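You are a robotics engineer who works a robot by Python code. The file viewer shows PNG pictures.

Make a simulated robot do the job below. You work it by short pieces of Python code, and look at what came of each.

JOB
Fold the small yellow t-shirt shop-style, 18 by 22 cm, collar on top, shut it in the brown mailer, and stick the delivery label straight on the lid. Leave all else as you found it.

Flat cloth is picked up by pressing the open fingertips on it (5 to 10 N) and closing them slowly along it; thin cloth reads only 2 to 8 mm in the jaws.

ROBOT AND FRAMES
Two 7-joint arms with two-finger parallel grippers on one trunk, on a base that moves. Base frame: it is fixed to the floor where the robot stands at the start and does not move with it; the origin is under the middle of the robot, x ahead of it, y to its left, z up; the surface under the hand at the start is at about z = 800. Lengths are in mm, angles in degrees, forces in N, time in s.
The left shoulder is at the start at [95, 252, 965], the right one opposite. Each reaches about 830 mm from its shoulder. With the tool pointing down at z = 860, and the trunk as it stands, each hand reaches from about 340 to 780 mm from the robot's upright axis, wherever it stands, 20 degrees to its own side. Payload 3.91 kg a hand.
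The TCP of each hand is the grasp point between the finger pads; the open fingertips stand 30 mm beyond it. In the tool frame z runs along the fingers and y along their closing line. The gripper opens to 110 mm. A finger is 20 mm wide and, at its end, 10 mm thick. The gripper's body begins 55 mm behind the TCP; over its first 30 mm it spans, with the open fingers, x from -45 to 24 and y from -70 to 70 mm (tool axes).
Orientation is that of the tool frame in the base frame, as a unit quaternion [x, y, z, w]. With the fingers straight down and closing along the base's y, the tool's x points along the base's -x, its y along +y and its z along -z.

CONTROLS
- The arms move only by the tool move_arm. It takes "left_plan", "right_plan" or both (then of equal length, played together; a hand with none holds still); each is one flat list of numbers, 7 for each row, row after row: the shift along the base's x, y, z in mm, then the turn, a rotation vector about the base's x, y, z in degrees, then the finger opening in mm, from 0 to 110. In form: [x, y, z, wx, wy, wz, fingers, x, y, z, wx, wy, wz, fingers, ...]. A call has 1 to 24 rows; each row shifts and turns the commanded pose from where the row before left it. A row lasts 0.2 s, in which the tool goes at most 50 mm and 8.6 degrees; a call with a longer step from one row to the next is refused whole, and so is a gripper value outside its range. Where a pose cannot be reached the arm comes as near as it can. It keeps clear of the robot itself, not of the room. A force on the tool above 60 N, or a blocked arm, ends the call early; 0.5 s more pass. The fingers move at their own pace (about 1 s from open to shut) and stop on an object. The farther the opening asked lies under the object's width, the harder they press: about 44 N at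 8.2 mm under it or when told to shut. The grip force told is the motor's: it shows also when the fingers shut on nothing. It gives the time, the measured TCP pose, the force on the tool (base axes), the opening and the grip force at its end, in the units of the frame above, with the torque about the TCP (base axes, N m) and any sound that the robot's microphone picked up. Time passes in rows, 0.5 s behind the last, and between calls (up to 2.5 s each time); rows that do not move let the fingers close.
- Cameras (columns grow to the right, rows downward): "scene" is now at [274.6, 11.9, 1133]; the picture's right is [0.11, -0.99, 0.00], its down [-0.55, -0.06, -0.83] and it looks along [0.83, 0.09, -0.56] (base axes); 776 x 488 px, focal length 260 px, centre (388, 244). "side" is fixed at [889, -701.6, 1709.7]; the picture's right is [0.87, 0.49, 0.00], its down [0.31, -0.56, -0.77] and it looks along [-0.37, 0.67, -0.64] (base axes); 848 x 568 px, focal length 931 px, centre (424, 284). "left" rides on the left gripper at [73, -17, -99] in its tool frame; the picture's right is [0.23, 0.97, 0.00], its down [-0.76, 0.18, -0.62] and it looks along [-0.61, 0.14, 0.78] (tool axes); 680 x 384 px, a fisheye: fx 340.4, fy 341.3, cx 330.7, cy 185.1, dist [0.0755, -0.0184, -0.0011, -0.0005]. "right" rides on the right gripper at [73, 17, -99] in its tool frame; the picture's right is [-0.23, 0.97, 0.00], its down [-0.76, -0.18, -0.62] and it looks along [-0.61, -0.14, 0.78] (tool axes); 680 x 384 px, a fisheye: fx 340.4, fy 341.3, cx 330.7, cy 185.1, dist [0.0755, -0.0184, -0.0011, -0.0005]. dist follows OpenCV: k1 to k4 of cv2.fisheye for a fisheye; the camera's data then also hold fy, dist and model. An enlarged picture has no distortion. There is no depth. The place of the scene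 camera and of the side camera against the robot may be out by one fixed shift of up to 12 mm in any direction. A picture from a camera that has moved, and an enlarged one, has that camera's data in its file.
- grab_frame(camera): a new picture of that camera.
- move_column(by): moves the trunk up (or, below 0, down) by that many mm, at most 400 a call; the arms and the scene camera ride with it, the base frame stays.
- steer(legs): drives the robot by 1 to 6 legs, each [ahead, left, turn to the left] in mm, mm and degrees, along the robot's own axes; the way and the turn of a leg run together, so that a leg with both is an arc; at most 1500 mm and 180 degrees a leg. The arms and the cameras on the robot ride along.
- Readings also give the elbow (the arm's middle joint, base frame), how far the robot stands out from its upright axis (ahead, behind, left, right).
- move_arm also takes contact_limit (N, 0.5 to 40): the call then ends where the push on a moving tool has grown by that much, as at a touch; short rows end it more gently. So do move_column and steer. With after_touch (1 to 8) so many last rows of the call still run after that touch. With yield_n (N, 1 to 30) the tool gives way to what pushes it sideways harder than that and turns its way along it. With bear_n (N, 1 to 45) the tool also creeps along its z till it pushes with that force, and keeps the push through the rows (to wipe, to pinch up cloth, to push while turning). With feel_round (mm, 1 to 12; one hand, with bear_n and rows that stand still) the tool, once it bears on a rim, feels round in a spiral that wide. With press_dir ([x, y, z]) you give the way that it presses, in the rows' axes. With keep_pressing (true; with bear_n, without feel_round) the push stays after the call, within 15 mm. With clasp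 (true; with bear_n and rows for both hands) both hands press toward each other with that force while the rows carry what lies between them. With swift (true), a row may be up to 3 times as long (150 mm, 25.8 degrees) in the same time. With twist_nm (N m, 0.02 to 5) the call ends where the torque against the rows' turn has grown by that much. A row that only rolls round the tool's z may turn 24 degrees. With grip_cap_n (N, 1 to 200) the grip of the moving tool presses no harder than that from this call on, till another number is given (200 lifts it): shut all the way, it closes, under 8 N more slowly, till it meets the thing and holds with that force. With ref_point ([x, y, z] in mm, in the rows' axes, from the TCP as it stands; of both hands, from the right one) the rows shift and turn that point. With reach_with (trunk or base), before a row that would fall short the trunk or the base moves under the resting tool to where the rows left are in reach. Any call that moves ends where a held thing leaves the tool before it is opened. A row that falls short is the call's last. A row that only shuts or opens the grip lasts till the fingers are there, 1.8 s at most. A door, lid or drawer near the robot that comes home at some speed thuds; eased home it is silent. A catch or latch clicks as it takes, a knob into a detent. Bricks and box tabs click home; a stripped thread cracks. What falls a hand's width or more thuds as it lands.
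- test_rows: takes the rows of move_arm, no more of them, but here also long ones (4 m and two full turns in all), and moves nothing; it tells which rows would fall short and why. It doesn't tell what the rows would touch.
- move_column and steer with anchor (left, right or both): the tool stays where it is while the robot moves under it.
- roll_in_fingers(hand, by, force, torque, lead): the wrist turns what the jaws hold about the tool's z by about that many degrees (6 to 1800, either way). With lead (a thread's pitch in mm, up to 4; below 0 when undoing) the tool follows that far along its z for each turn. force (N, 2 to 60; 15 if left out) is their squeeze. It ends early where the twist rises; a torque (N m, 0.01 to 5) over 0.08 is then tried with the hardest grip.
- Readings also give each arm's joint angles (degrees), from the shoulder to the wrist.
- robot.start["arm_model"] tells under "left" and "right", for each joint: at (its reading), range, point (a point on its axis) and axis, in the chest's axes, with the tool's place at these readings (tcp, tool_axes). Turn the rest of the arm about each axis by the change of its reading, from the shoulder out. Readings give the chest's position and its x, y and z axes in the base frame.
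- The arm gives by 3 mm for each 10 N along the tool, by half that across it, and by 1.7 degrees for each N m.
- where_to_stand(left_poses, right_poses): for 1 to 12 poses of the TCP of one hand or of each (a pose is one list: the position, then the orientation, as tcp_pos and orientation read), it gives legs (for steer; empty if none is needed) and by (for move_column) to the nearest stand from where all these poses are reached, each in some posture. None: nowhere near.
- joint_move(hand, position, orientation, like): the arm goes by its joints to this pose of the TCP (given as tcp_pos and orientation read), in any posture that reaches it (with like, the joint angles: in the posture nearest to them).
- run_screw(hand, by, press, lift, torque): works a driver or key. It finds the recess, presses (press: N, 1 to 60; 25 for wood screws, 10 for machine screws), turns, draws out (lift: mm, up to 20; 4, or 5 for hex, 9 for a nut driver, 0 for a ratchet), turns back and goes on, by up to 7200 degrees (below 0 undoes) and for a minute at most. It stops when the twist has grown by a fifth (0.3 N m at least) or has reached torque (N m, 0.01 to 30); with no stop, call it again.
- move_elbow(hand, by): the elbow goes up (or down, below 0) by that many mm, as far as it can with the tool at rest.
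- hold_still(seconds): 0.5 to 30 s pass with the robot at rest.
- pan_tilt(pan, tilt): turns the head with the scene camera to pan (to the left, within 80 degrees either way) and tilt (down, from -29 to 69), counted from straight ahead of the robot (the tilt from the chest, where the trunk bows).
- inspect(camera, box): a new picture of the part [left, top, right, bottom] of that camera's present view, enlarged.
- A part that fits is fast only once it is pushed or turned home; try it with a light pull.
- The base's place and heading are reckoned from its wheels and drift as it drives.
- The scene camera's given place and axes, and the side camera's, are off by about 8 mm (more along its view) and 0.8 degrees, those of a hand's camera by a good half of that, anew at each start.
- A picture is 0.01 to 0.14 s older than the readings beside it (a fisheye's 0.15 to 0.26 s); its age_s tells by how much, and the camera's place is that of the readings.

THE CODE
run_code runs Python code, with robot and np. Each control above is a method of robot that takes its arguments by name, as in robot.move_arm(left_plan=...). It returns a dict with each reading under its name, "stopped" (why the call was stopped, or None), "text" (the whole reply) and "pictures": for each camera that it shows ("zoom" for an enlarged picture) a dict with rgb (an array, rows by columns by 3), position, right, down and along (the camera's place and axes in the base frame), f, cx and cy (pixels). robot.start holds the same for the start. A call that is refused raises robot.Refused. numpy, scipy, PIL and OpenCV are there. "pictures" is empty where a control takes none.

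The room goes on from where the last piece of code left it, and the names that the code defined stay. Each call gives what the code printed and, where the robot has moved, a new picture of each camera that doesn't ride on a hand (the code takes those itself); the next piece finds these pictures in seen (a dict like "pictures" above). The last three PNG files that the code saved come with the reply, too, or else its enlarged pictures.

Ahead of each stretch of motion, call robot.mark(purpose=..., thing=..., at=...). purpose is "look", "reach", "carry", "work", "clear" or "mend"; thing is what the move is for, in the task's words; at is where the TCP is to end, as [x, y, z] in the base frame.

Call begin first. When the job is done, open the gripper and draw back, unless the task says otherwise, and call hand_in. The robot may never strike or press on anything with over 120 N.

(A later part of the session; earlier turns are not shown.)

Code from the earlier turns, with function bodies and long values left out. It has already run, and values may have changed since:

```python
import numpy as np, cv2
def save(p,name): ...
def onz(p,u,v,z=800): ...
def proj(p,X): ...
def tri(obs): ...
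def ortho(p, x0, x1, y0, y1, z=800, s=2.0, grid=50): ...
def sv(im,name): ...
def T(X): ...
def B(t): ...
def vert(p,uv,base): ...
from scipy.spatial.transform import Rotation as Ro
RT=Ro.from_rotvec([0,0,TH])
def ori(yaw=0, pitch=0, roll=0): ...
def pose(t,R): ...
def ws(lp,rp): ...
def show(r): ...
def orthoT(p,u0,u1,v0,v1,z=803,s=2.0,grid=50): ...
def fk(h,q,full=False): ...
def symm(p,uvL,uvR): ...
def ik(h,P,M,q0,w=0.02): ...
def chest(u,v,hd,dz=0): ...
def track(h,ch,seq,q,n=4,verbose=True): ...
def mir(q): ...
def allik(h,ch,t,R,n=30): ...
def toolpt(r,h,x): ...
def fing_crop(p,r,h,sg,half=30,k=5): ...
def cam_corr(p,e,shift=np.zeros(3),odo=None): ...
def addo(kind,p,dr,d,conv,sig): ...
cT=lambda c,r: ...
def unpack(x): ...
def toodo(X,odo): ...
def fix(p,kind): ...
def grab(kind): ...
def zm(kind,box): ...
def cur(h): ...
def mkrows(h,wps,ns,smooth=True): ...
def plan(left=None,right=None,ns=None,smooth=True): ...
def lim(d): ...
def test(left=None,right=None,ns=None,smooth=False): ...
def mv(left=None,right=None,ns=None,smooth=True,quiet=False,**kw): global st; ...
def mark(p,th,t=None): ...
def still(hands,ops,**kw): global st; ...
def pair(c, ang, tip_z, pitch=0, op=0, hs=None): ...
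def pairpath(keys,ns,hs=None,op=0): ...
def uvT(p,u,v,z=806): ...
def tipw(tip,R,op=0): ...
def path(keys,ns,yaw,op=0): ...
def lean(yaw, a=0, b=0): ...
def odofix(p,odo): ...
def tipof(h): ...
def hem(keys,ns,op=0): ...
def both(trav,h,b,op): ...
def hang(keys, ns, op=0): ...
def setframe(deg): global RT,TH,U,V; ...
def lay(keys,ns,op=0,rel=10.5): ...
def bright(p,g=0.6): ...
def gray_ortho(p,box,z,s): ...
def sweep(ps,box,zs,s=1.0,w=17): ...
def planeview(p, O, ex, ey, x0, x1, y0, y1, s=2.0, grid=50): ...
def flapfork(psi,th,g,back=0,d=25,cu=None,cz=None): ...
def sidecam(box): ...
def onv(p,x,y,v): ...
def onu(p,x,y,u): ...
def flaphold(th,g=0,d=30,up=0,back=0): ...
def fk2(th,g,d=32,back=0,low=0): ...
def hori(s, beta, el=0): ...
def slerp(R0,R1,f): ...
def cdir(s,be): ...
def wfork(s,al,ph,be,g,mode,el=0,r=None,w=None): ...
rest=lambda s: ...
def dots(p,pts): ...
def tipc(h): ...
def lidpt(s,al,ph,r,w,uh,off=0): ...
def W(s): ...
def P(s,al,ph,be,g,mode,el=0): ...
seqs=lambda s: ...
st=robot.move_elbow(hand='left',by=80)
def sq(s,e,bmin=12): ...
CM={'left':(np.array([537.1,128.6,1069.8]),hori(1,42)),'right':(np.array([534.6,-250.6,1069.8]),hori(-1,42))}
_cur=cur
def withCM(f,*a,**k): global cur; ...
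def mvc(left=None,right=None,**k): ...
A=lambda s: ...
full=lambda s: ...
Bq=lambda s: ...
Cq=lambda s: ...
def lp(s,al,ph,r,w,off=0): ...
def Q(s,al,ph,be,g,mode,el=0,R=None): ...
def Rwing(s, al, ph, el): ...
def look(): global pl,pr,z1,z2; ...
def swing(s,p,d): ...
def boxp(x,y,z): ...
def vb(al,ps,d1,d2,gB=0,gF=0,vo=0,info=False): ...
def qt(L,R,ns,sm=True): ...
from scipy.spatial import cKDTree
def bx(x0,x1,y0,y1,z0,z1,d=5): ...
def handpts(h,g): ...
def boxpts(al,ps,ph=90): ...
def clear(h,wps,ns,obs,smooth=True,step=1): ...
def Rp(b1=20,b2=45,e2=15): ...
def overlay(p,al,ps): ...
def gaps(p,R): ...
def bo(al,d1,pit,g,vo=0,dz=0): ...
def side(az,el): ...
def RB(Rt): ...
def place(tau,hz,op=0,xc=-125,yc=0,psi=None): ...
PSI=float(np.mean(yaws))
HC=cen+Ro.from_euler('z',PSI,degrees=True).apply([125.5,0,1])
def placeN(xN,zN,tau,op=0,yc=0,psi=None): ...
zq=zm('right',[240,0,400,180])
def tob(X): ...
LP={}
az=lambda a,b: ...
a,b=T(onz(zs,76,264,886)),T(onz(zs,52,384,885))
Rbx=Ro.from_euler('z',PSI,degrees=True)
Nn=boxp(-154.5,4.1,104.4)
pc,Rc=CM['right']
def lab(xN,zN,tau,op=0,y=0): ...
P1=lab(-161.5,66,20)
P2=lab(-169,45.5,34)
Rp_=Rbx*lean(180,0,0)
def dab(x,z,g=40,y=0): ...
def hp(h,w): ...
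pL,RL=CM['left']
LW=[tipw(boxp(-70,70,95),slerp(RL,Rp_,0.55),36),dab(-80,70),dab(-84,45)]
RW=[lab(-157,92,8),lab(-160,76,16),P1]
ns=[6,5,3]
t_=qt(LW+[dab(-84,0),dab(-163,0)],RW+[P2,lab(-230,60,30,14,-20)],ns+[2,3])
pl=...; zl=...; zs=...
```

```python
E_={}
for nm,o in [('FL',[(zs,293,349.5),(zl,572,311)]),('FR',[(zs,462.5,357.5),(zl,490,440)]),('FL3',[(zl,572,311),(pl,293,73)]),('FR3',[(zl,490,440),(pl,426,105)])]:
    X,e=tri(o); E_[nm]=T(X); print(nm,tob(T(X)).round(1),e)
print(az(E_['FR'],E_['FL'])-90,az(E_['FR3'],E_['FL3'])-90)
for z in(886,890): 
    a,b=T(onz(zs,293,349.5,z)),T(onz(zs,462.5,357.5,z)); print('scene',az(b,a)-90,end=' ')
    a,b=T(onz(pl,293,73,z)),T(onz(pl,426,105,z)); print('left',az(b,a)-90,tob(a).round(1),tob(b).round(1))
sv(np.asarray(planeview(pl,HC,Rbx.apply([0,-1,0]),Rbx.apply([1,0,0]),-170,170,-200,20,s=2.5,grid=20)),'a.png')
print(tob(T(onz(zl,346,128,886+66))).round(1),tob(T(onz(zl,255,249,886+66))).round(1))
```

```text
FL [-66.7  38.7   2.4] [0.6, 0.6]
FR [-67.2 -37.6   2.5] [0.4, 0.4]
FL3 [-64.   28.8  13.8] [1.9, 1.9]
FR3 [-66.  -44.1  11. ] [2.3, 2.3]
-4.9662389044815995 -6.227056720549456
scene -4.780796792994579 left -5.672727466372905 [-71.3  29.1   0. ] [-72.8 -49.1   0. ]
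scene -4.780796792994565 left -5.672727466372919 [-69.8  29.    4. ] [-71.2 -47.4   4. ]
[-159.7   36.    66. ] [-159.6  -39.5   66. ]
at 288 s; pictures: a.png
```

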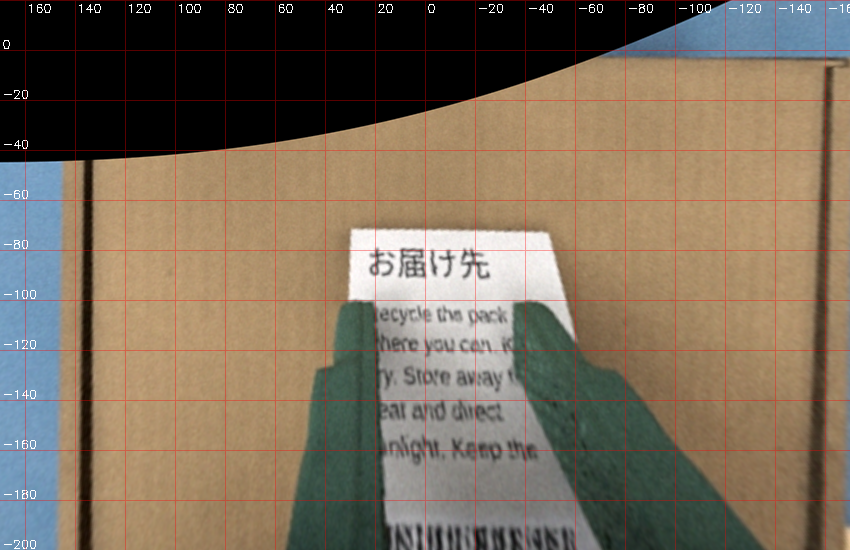

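```python
OX,OY=-4,-9.5
RW=[lab(-163,60,24.5),lab(-165.5,53,30),lab(-167.7,46.5,35)]
LW=[dab(-86+OX,24,40,OY),dab(-86+OX,12,40,OY),dab(-86+OX,3.5,40,OY)]
print({k:round(v[:,2].min()-886) for k,v in hp('right',RW[-1]).items()})
mark('work','delivery label',LW[-1][0])
mvc(LW,RW,ns=[3,2,3])
if not st['stopped'] and np.linalg.norm(st['right_ft_force'])<5:
    still(['left'],[40]*5,bear_n=10,keep_pressing=True)
    print(tob(tipof('left')))
zl=sidecam([290,260,470,410]); save(zl,'a.png'); pl=grab('left'); save(pl,'b.png'); pr=grab('right'); save(pr,'c.png')
```

```text
{'fing': 25, 'body': 2, 'cam': 9}
L tcp(T) [465.6 -50.6 920.7] z [-0.0, -0.0, -1.0] y [-0.08, -1.0, 0.0] F [ 0.2 -0.5  0.1] open 39.0 grip 0.1 q [81.6, 12.4, -91.7, 83.0, -105.8, 82.7, 68.3] elb [ 348.8  231.4 1157. ]
R tcp(T) [383.4 -58.  934.5] z [0.58, 0.72, -0.38] y [-0.59, 0.05, -0.8] F [-0.1 -0.2 -0.6] open 0.3 grip 27.9 q [8.4, 16.7, -36.6, 120.4, 27.1, -42.8, -73.5] elb [  44.5 -388.5  931. ]
t 290.3 base(T) [ 15.9 -58.7] hd 0.7 chest [   7.2  -57.2 1257.9] [0.9691, 0.197, -0.1483] trunk [-508.0, 6.0] out [550.0, 280.0, 360.0, 400.0] stopped: None
{"left joints allow a turn about the tool's z of": [240.0, -130.0], "right joints allow a turn about the tool's z of": [50.0, -240.0], 'stops so far': 1}
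left meas-cmd [ 1.4  1.2 -0.3] [-0.1  0.1  0.1]
right meas-cmd [-1.1 -0.9 -0. ] [-0.1  0.3 -0.1]
L tcp(T) [465.3 -50.8 918.7] z [0.0, -0.0, -1.0] y [-0.08, -1.0, 0.0] F [-1.8  2.3 10.6] open 39.0 grip 0.2 q [81.3, 12.3, -91.8, 82.8, -106.1, 82.4, 68.2] elb [ 347.7  230.6 1156. ]
R tcp(T) [384.1 -57.6 933.2] z [0.58, 0.72, -0.38] y [-0.59, 0.05, -0.8] F [ 2.2 -0.5 -2.1] open 0.3 grip 27.4 q [8.5, 16.7, -36.6, 120.1, 27.0, -42.7, -73.5] elb [  45.7 -388.9  930.9]
t 291.4 base(T) [ 15.9 -58.7] hd 0.7 chest [   6.6  -56.9 1258. ] [0.9692, 0.197, -0.1479] trunk [-508.0, 6.0] out [550.0, 280.0, 360.0, 400.0] stopped: None
{'left_mean force': [-1.7, 1.25, 8.94], 'left_still pressing with': 10, 'right_mean force': [1.68, 0.1, -1.76], "left joints allow a turn about the tool's z of": [240.0, -130.0], 'stops so far': 1}
[-88.9  -8.6   2.7]
at 291 s; pictures: scene, side, a.png, b.png, c.png
```

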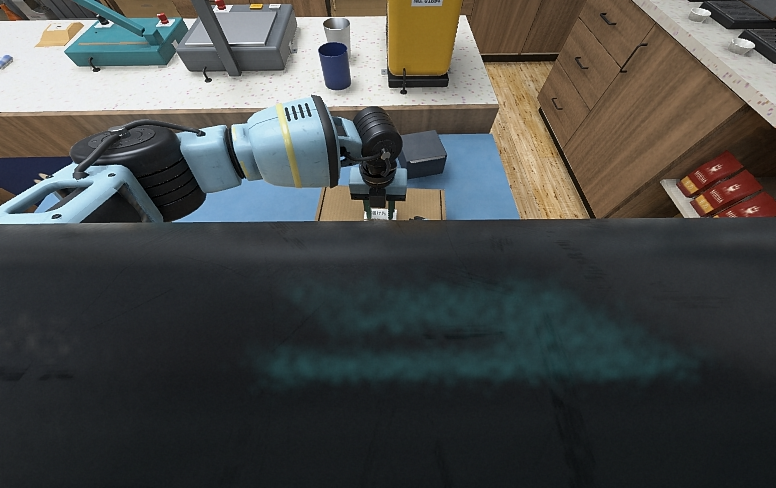

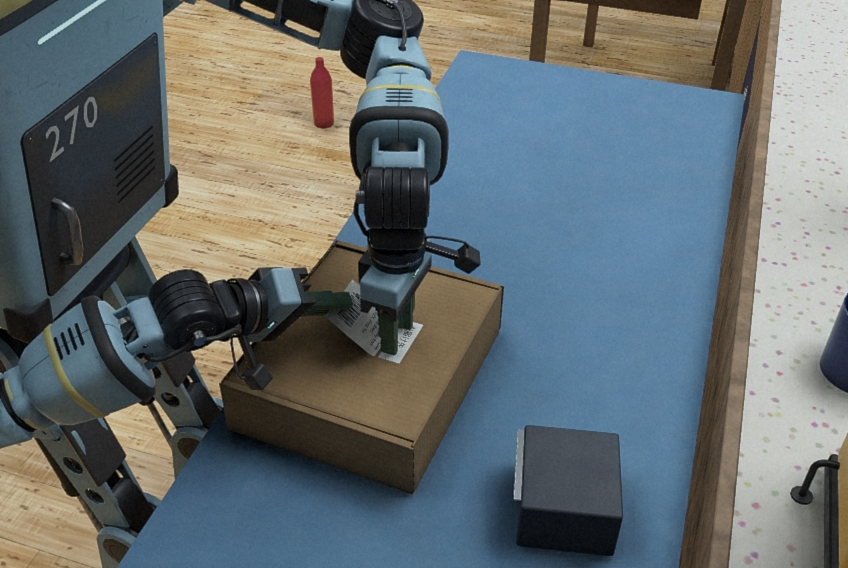

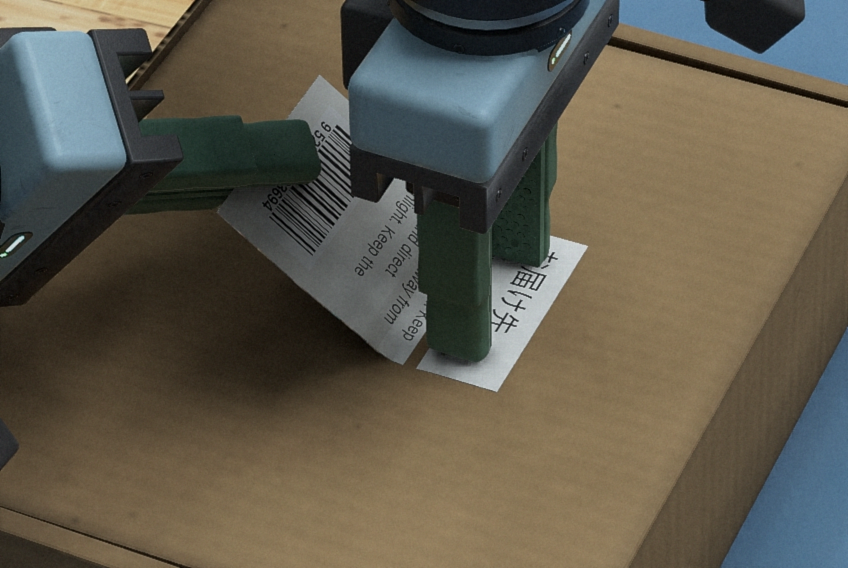

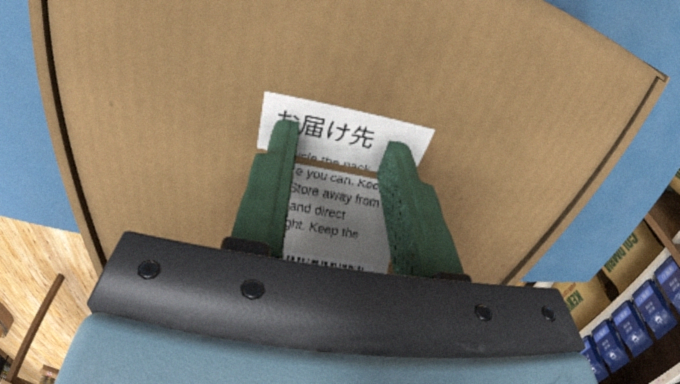

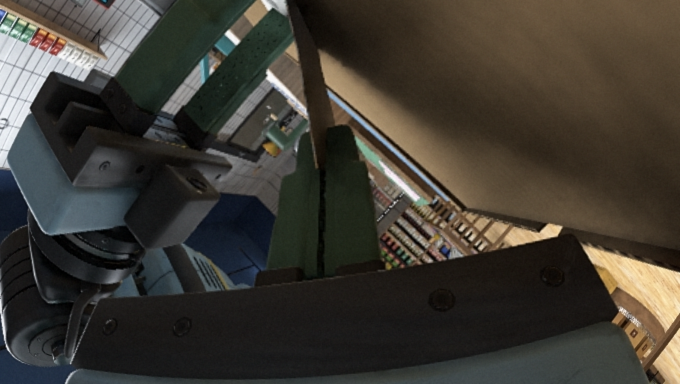

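```python
p,R=CM['right']
Rpark=Ro.from_euler('z',8,degrees=True)*R
RW=[(p,R,16),(p+Rbx.apply([-38,-8,12]),R,20),(np.array([325,-150,985.]),slerp(R,Rpark,0.5),45),(np.array([335,-270,1010.]),Rpark,70)]; ns=[2,3,4,4]
ob0=boxpts(0,90); clear('right',RW,ns,ob0)
t_=qt(None,RW,ns); print(t_)
if 'every row' in t_:
    mark('clear','delivery label',RW[-1][0])
    mvc(None,RW,ns=ns)
    zl=sidecam([290,260,470,410]); save(zl,'a.png'); pl=grab('left'); save(pl,'b.png'); pr=grab('right'); save(pr,'c.png')
```

```text
1:2bli 2:2bli 3:5bli 4:8bfl 5:18bwa 6:27bwa 7:38bwa 8:49bwa 9:57fli 10:62fli 11:67fwa 12:78fwa 13:99fwa
every row is in reach
L tcp(T) [465.3 -50.8 918.7] z [0.0, -0.0, -1.0] y [-0.08, -1.0, 0.0] F [-0.5  1.1  9.7] open 39.0 grip 0.2 q [81.1, 12.2, -91.9, 82.5, -106.1, 82.2, 68.0] elb [ 347.6  230.7 1157. ]
R tcp(T) [ 333.9 -271.5 1009.8] z [0.47, 0.8, -0.38] y [-0.59, -0.03, -0.8] F [-0.2 -0.2 -0.5] open 69.5 grip 0.1 q [-8.6, 68.3, -11.4, 134.4, 93.5, -23.1, -102.8] elb [   7.8 -615.9 1124.1]
t 295.1 base(T) [ 15.9 -58.6] hd 0.7 chest [   5.5  -57.  1258.5] [0.9698, 0.1972, -0.1439] trunk [-508.0, 6.0] out [550.0, 280.0, 360.0, 640.0] stopped: None
{'left_still pressing with': 10, "right joints allow a turn about the tool's z of": [330.0, -70.0], 'stops so far': 1}
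left meas-cmd [ 1.2  1.  -2.3] [-0.2 -0.1 -0. ]
right meas-cmd [-1.1 -1.5 -0.2] [-0.2  0.2  0.2]
at 295 s; pictures: scene, side, a.png, b.png, c.png
```

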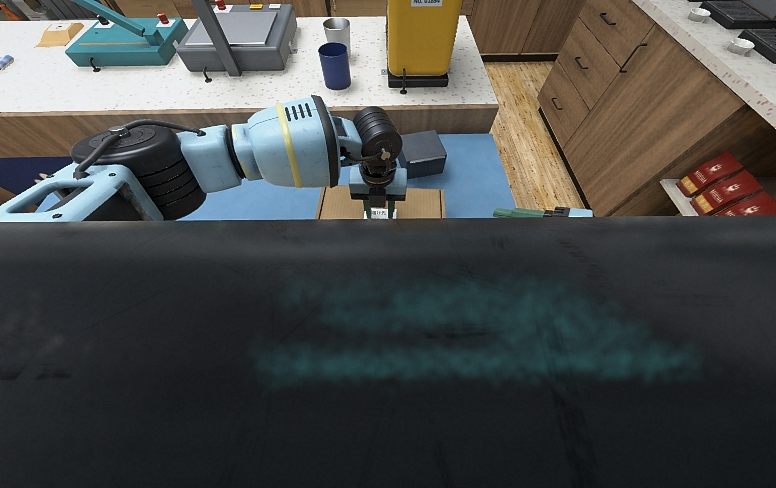

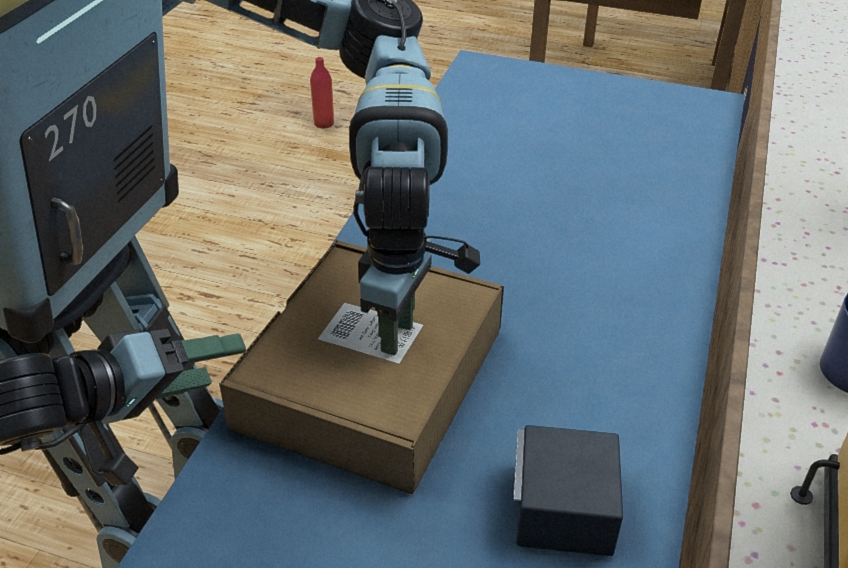

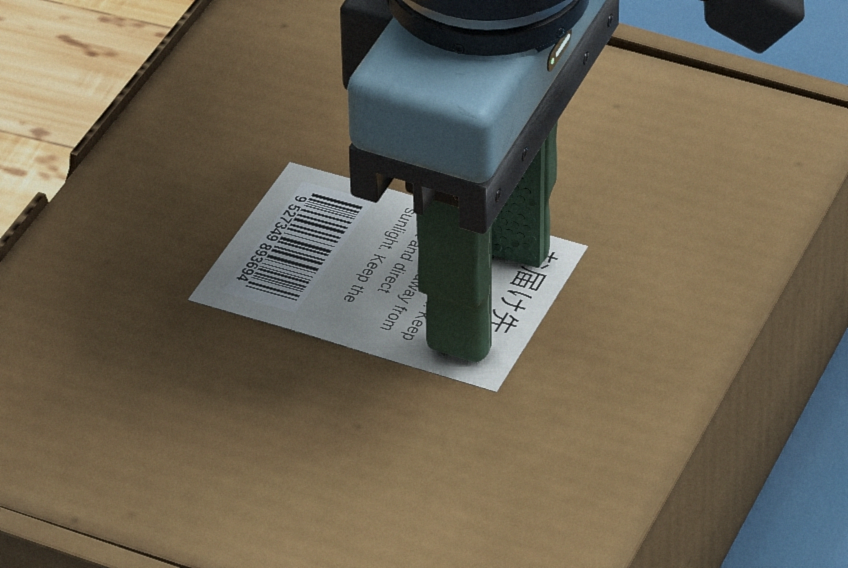

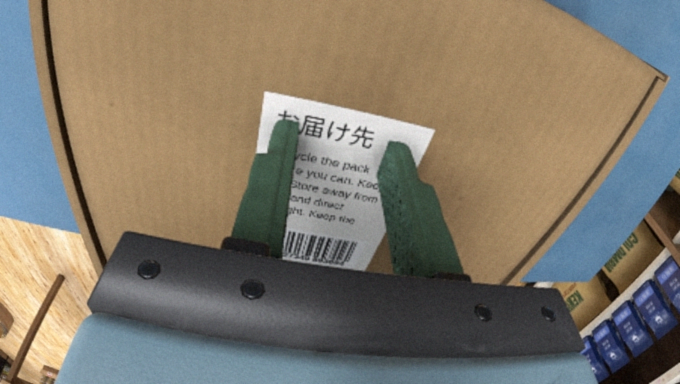

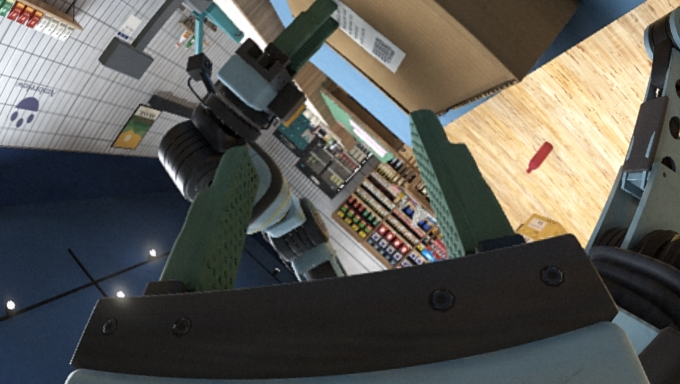

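```python
for x in(-124,-162):
    p,R,_=_cur('left'); CM['left']=(p,R); dx=Rbx.apply([-38,0,0])
    mark('work','delivery label',p+dx)
    mvc([(p+0.15*dx+[0,0,11],R,40),(p+0.85*dx+[0,0,11],R,40),(p+dx+[0,0,3.5],R,40)],None,ns=[1,2,1],quiet=True)
    print('hover',tob(tipof('left')).round(1),st['left_ft_force'],st['stopped'])
    if st['stopped']: break
    still(['left'],[40]*7,bear_n=10)
    print('press',tob(tipof('left')).round(1))
zl=sidecam([290,260,470,410]); save(zl,'a.png'); pl=grab('left'); save(pl,'b.png')
```

```text
left meas-cmd [ 0.  -0.1 -4.7] [0.  0.1 0.1]
right meas-cmd [-0.8 -1.1 -0.3] [-0.1  0.2  0. ]
hover [-126.9   -8.7    1.5] [-0.6, 0.4, 1.8] None
L tcp(T) [427.5 -47.9 917.4] z [0.0, -0.0, -1.0] y [-0.08, -1.0, 0.0] F [-1.5  1.6  9.4] open 38.9 grip 0.1 q [80.2, 14.9, -92.7, 91.9, -107.8, 83.1, 74.9] elb [ 343.8  245.9 1152. ]
R tcp(T) [ 333.7 -271.  1009.5] z [0.47, 0.8, -0.38] y [-0.59, -0.03, -0.8] F [-0.3 -0.  -0.6] open 69.5 grip 0.0 q [-8.5, 68.2, -11.5, 134.5, 93.3, -23.1, -102.6] elb [   7.9 -616.1 1123.1]
t 297.9 base(T) [ 15.9 -58.7] hd 0.7 chest [   5.8  -57.1 1258.7] [0.9696, 0.1971, -0.1447] trunk [-509.0, 5.0] out [510.0, 280.0, 370.0, 640.0] stopped: None
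{'left_mean force': [-1.53, 1.15, 9.28], 'right_mean force': [-0.37, -0.14, -0.61], "left joints allow a turn about the tool's z of": [250.0, -100.0], 'stops so far': 1}
press [-126.9   -8.7    1.4]
left meas-cmd [-0.3 -0.1 -3.6] [-0.1  0.2  0.1]
right meas-cmd [-0.7 -1.1 -0.4] [-0.1  0.2  0. ]
hover [-165.2   -8.8    1.3] [0.4, -0.3, 0.3] None
L tcp(T) [389.4 -45.  916.5] z [0.0, -0.01, -1.0] y [-0.08, -1.0, 0.01] F [-1.   2.   9.8] open 38.9 grip 0.1 q [79.1, 16.9, -93.6, 100.3, -109.8, 84.2, 81.4] elb [ 339.5  258.2 1145.9]
R tcp(T) [ 333.8 -270.7 1009.6] z [0.47, 0.79, -0.38] y [-0.59, -0.03, -0.8] F [-0.3 -0.  -0.8] open 69.5 grip 0.0 q [-8.5, 68.2, -11.5, 134.5, 93.3, -23.1, -102.6] elb [   7.7 -616.3 1123.1]
t 300.6 base(T) [ 15.9 -58.7] hd 0.7 chest [   5.7  -57.1 1258.4] [0.9696, 0.1971, -0.1447] trunk [-509.0, 5.0] out [470.0, 280.0, 380.0, 640.0] stopped: None
{'left_mean force': [-1.22, 1.58, 9.48], 'right_mean force': [-0.28, -0.09, -0.67], "left joints allow a turn about the tool's z of": [250.0, -110.0], 'stops so far': 1}
press [-165.    -8.9    0.5]
at 301 s; pictures: scene, side, a.png, b.png
```

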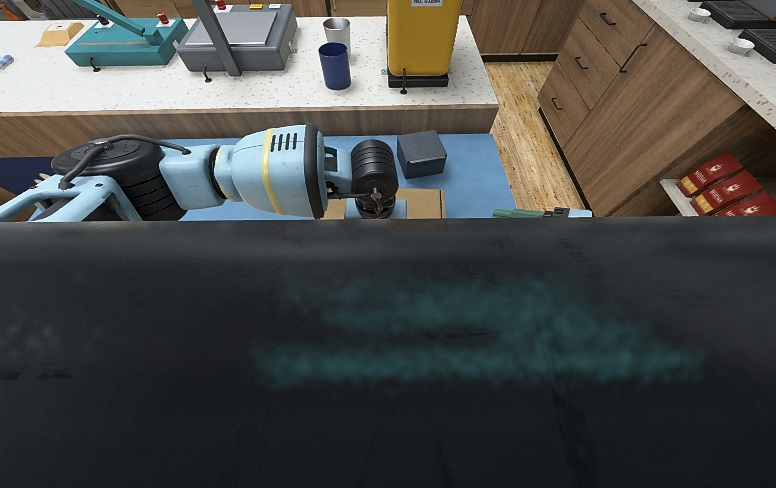

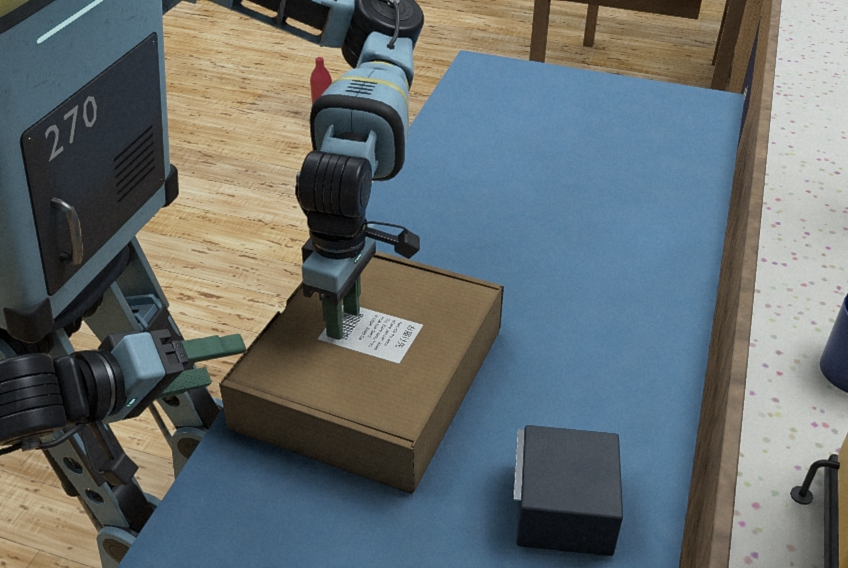

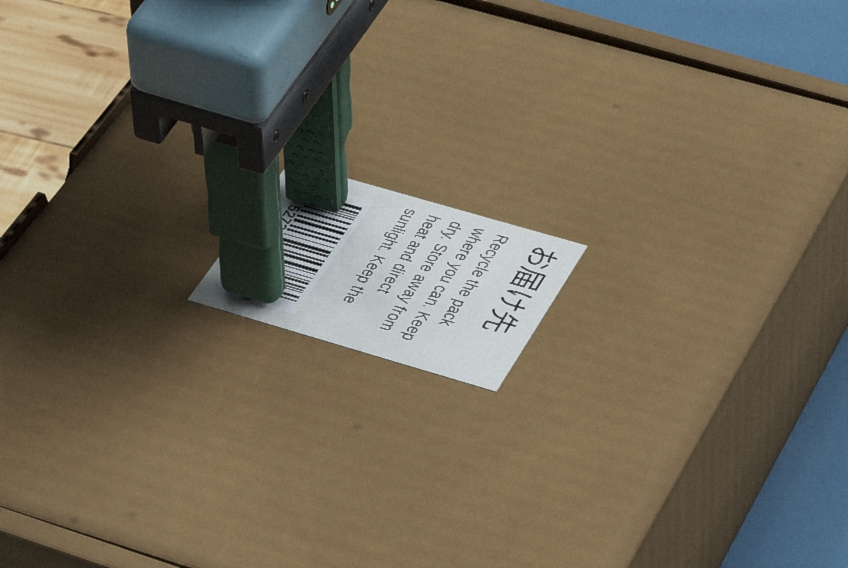

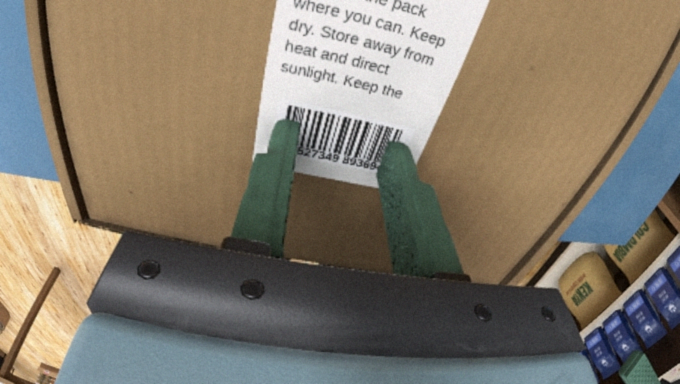

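```python
za=sidecam([300,280,450,390]); zb0=sidecam([200,200,540,520])
d=B(Rbx.apply([3.0,0,0]))
p,R,_=_cur('left'); mark('work','delivery label',p+Rbx.apply([12,0,0]))
st=robot.move_arm(left_plan=[float(x) for r in [[0,0,0,0,0,0,40]]*3+[[d[0],d[1],0,0,0,0,40]]*4 for x in r],bear_n=2); show(st); print(tob(tipof('left')).round(1))
zb=sidecam([300,280,450,390]); zb1=sidecam([200,200,540,520])
sv(np.vstack([za['rgb'][80:460],zb['rgb'][80:460]]).astype(np.uint8),'a.png')
sv(np.clip(128+3*(zb1['rgb'].astype(int)-zb0['rgb'].astype(int)),0,255).astype(np.uint8),'b.png')
```

```text
L tcp(T) [401.6 -45.7 917. ] z [-0.0, -0.01, -1.0] y [-0.08, -1.0, 0.01] F [-1.2 -0.3  2.6] open 39.0 grip 0.0 q [79.4, 16.4, -93.2, 97.7, -109.0, 83.9, 79.1] elb [ 340.5  254.7 1148. ]
R tcp(T) [ 334.1 -270.9 1009.6] z [0.47, 0.79, -0.38] y [-0.59, -0.03, -0.8] F [-0.3 -0.  -0.6] open 69.5 grip 0.1 q [-8.6, 68.2, -11.5, 134.5, 93.3, -23.1, -102.6] elb [   7.8 -616.  1124.1]
t 302.4 base(T) [ 15.9 -58.7] hd 0.7 chest [   6.1  -57.2 1258.4] [0.9696, 0.1971, -0.1451] trunk [-509.0, 5.0] out [490.0, 280.0, 380.0, 640.0] stopped: None
{"left joints allow a turn about the tool's z of": [250.0, -110.0], 'stops so far': 1}
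[-153.1   -8.6    1. ]
at 302 s; pictures: scene, side, a.png, b.png
```

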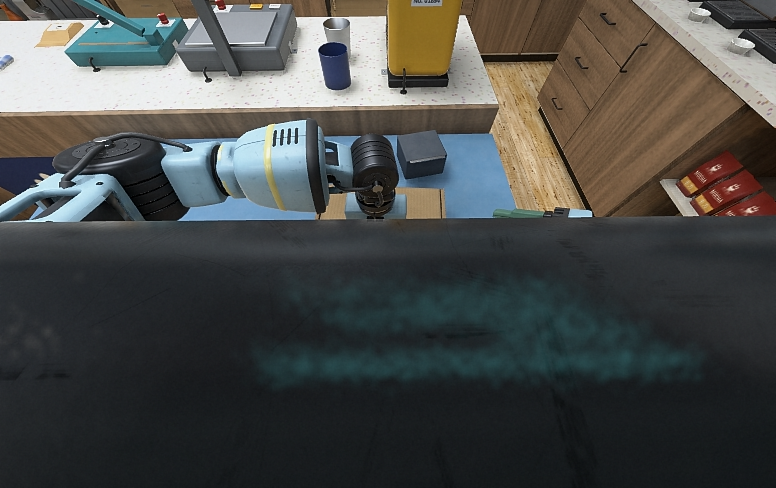

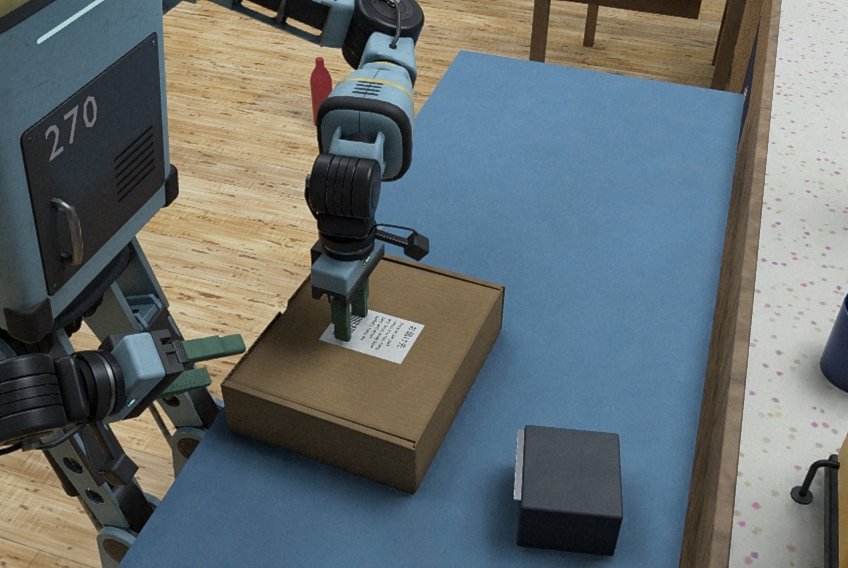

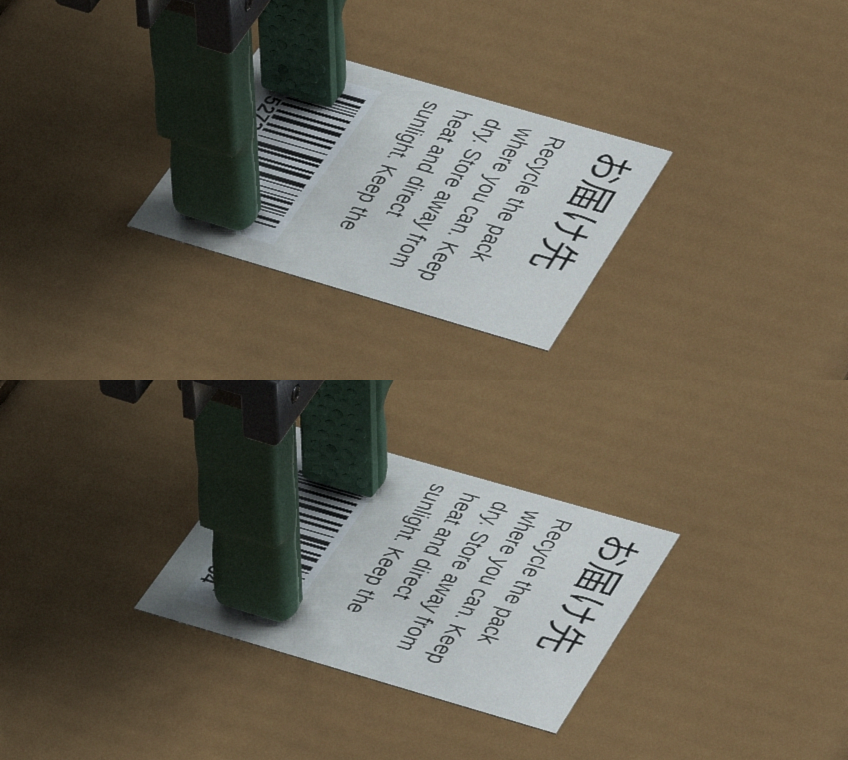

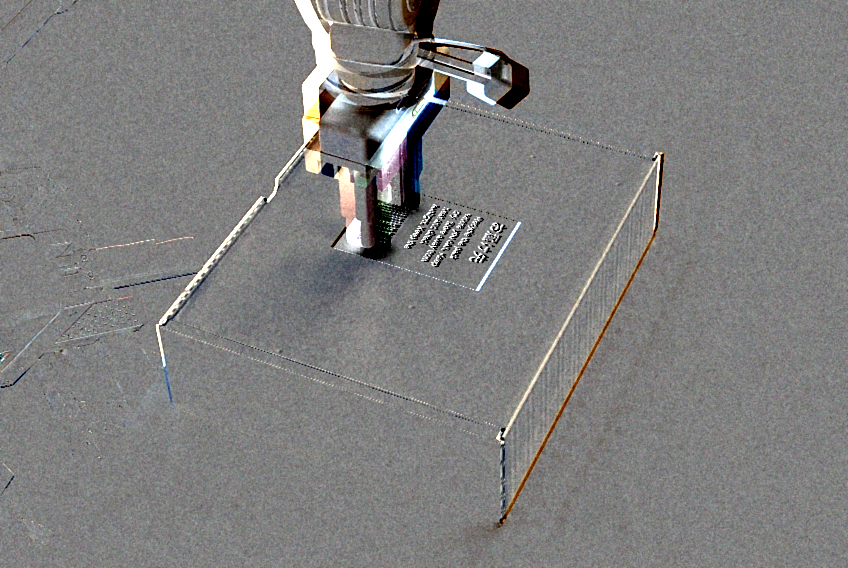

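```python
p,R,_=_cur('left'); CM['left']=(p,R)
Rend=slerp(R,Rbx*lean(90,0,0),0.35)
LW=[(p+[0,3,40],R,48),(np.array([400,70,1020.]),slerp(R,Rend,0.5),65),(np.array([390,200,1050.]),Rend,80)]; ns=[2,4,4]
t_=qt(LW,None,ns); print(t_)
if 'every row' in t_:
    mark('clear','delivery label',LW[-1][0])
    mvc(LW,None,ns=ns)
zb1=sidecam([200,200,540,520]); save(zb1,'a.png')
sv(np.asarray(planeview(zb1,HC,Rbx.apply([0,-1,0]),Rbx.apply([1,0,0]),-170,170,-270,20,s=2.5,grid=0)),'b.png')
zc=sidecam([210,230,400,440]); save(zc,'c.png')
```

```text
every row is in reach
L tcp(T) [ 389.6  199.5 1049.2] z [-0.0, -0.01, -1.0] y [-0.59, -0.81, 0.01] F [-0.  -0.5  0.1] open 80.0 grip 0.1 q [91.0, 59.7, -84.3, 122.9, -93.4, 91.1, 27.8] elb [ 226.9  464.  1233.1]
R tcp(T) [ 334.4 -271.4 1009.3] z [0.47, 0.79, -0.38] y [-0.59, -0.03, -0.8] F [-0.3 -0.  -0.7] open 69.5 grip 0.0 q [-8.6, 68.2, -11.4, 134.5, 93.3, -23.0, -102.5] elb [   7.8 -616.  1124.1]
t 305.0 base(T) [ 15.9 -58.7] hd 0.7 chest [   6.8  -57.8 1258.5] [0.9694, 0.1971, -0.1464] trunk [-509.0, 5.0] out [460.0, 280.0, 590.0, 640.0] stopped: None
{"left joints allow a turn about the tool's z of": [200.0, -140.0], 'stops so far': 1}
left meas-cmd [-0.4 -0.5 -0.8] [-0.2 -0.2  0.2]
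right meas-cmd [-0.6 -1.4 -0.7] [-0.2  0.2  0.1]
at 305 s; pictures: scene, side, a.png, b.png, c.png
```

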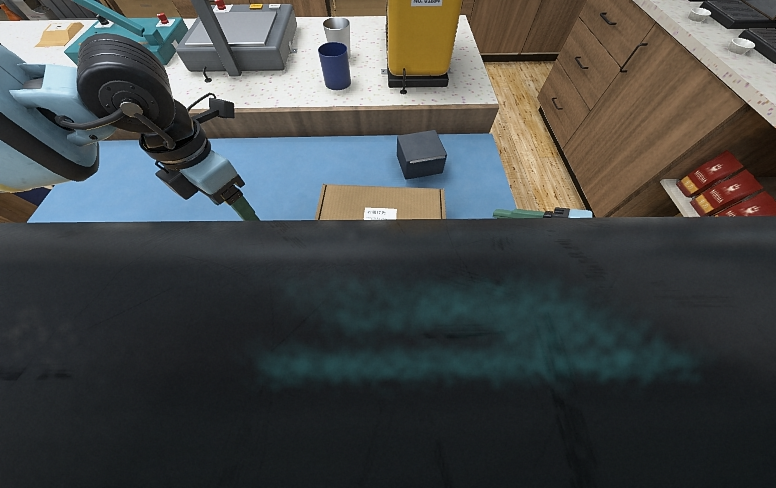

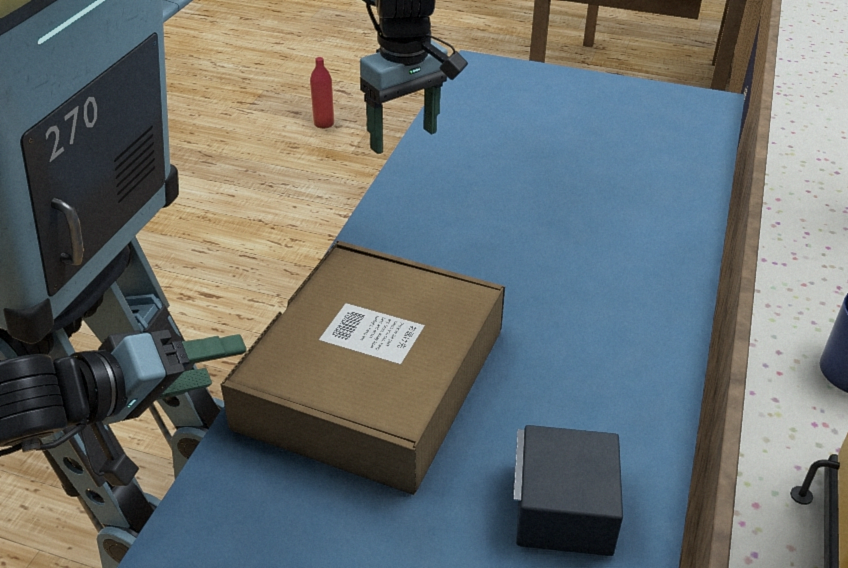

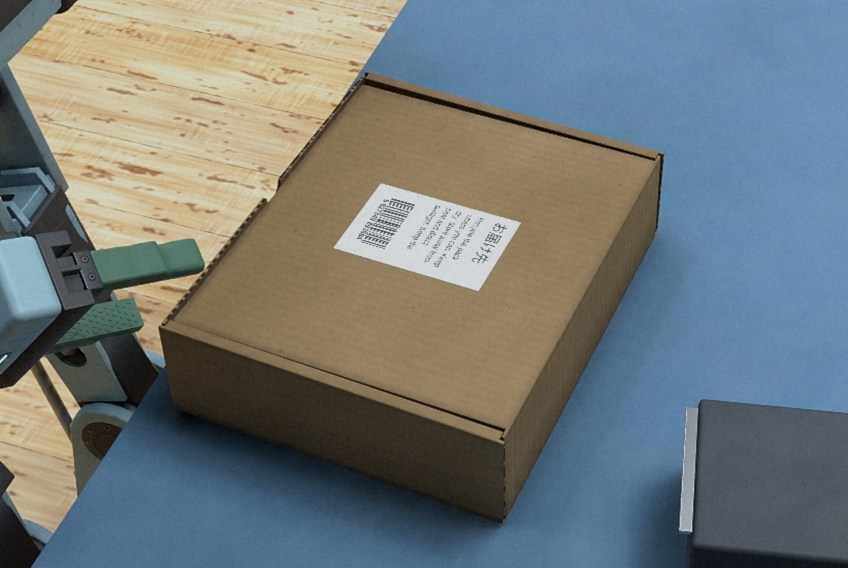

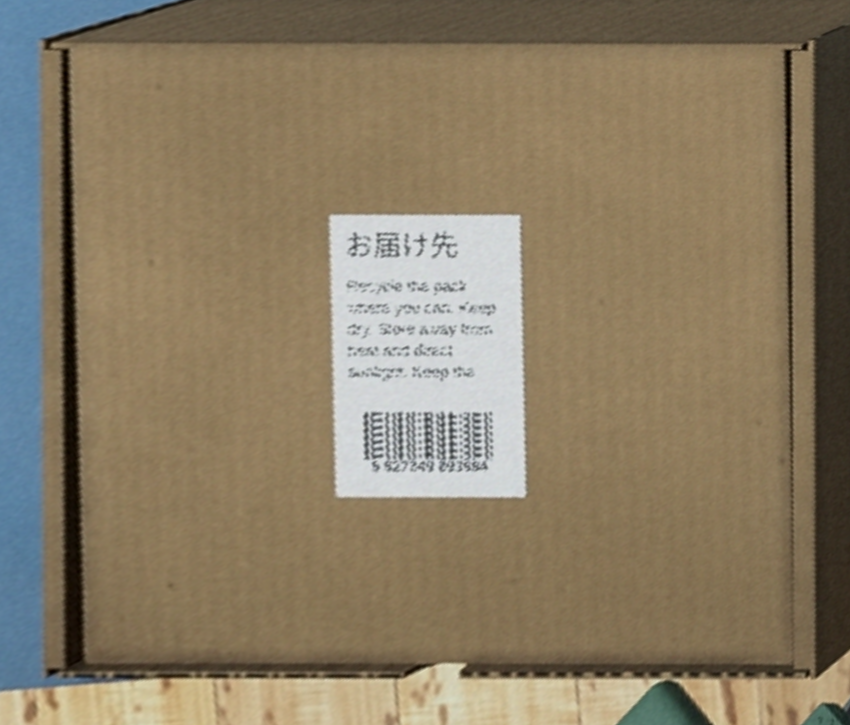

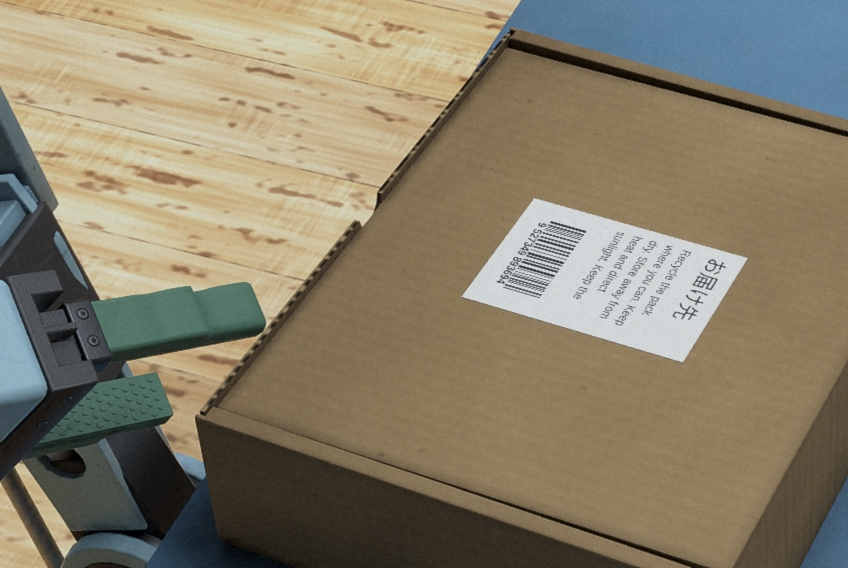

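```python
a=np.asarray(robot.start['pictures']['side']['rgb']).astype(np.uint8); b=np.asarray(robot.grab_frame(camera='side')['pictures']['side']['rgb']).astype(np.uint8)
sv(np.vstack([a,b]),'a.png')
```

```text
at 305 s; pictures: a.png
```

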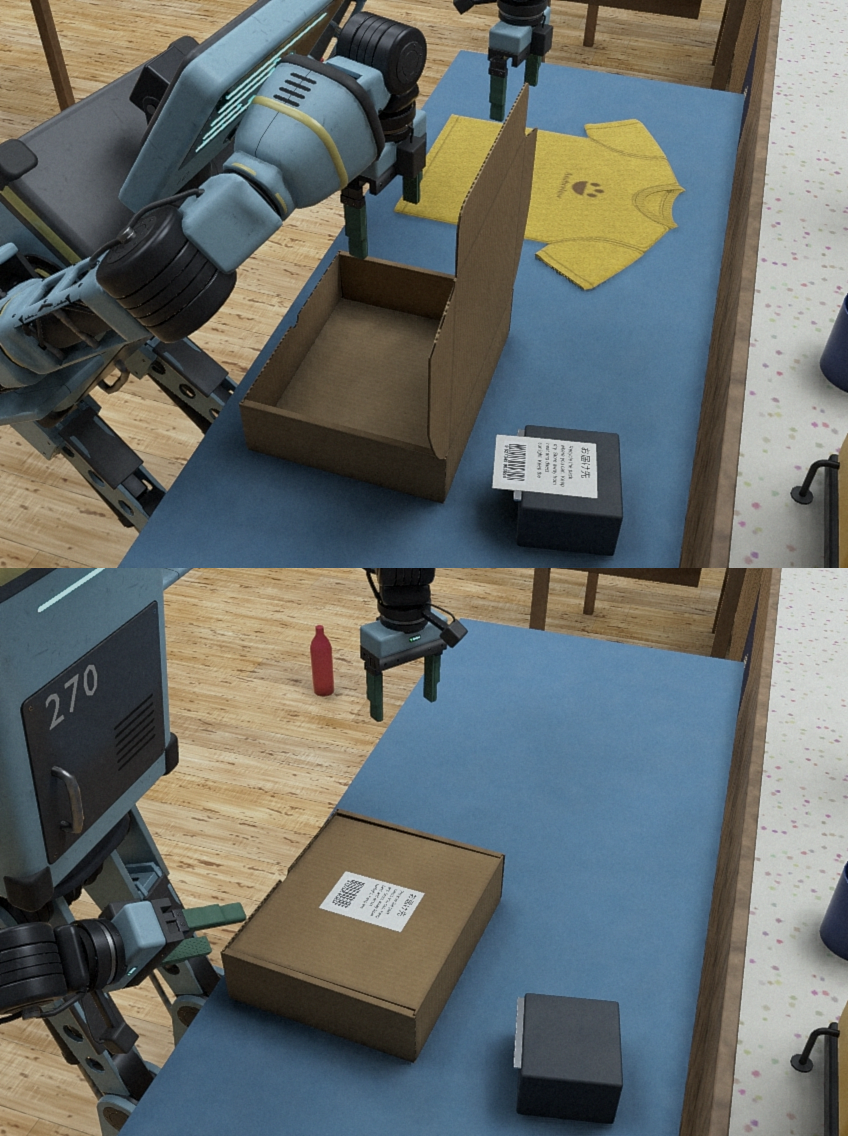

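Request:
hand_in()

```text
Handed in.
```

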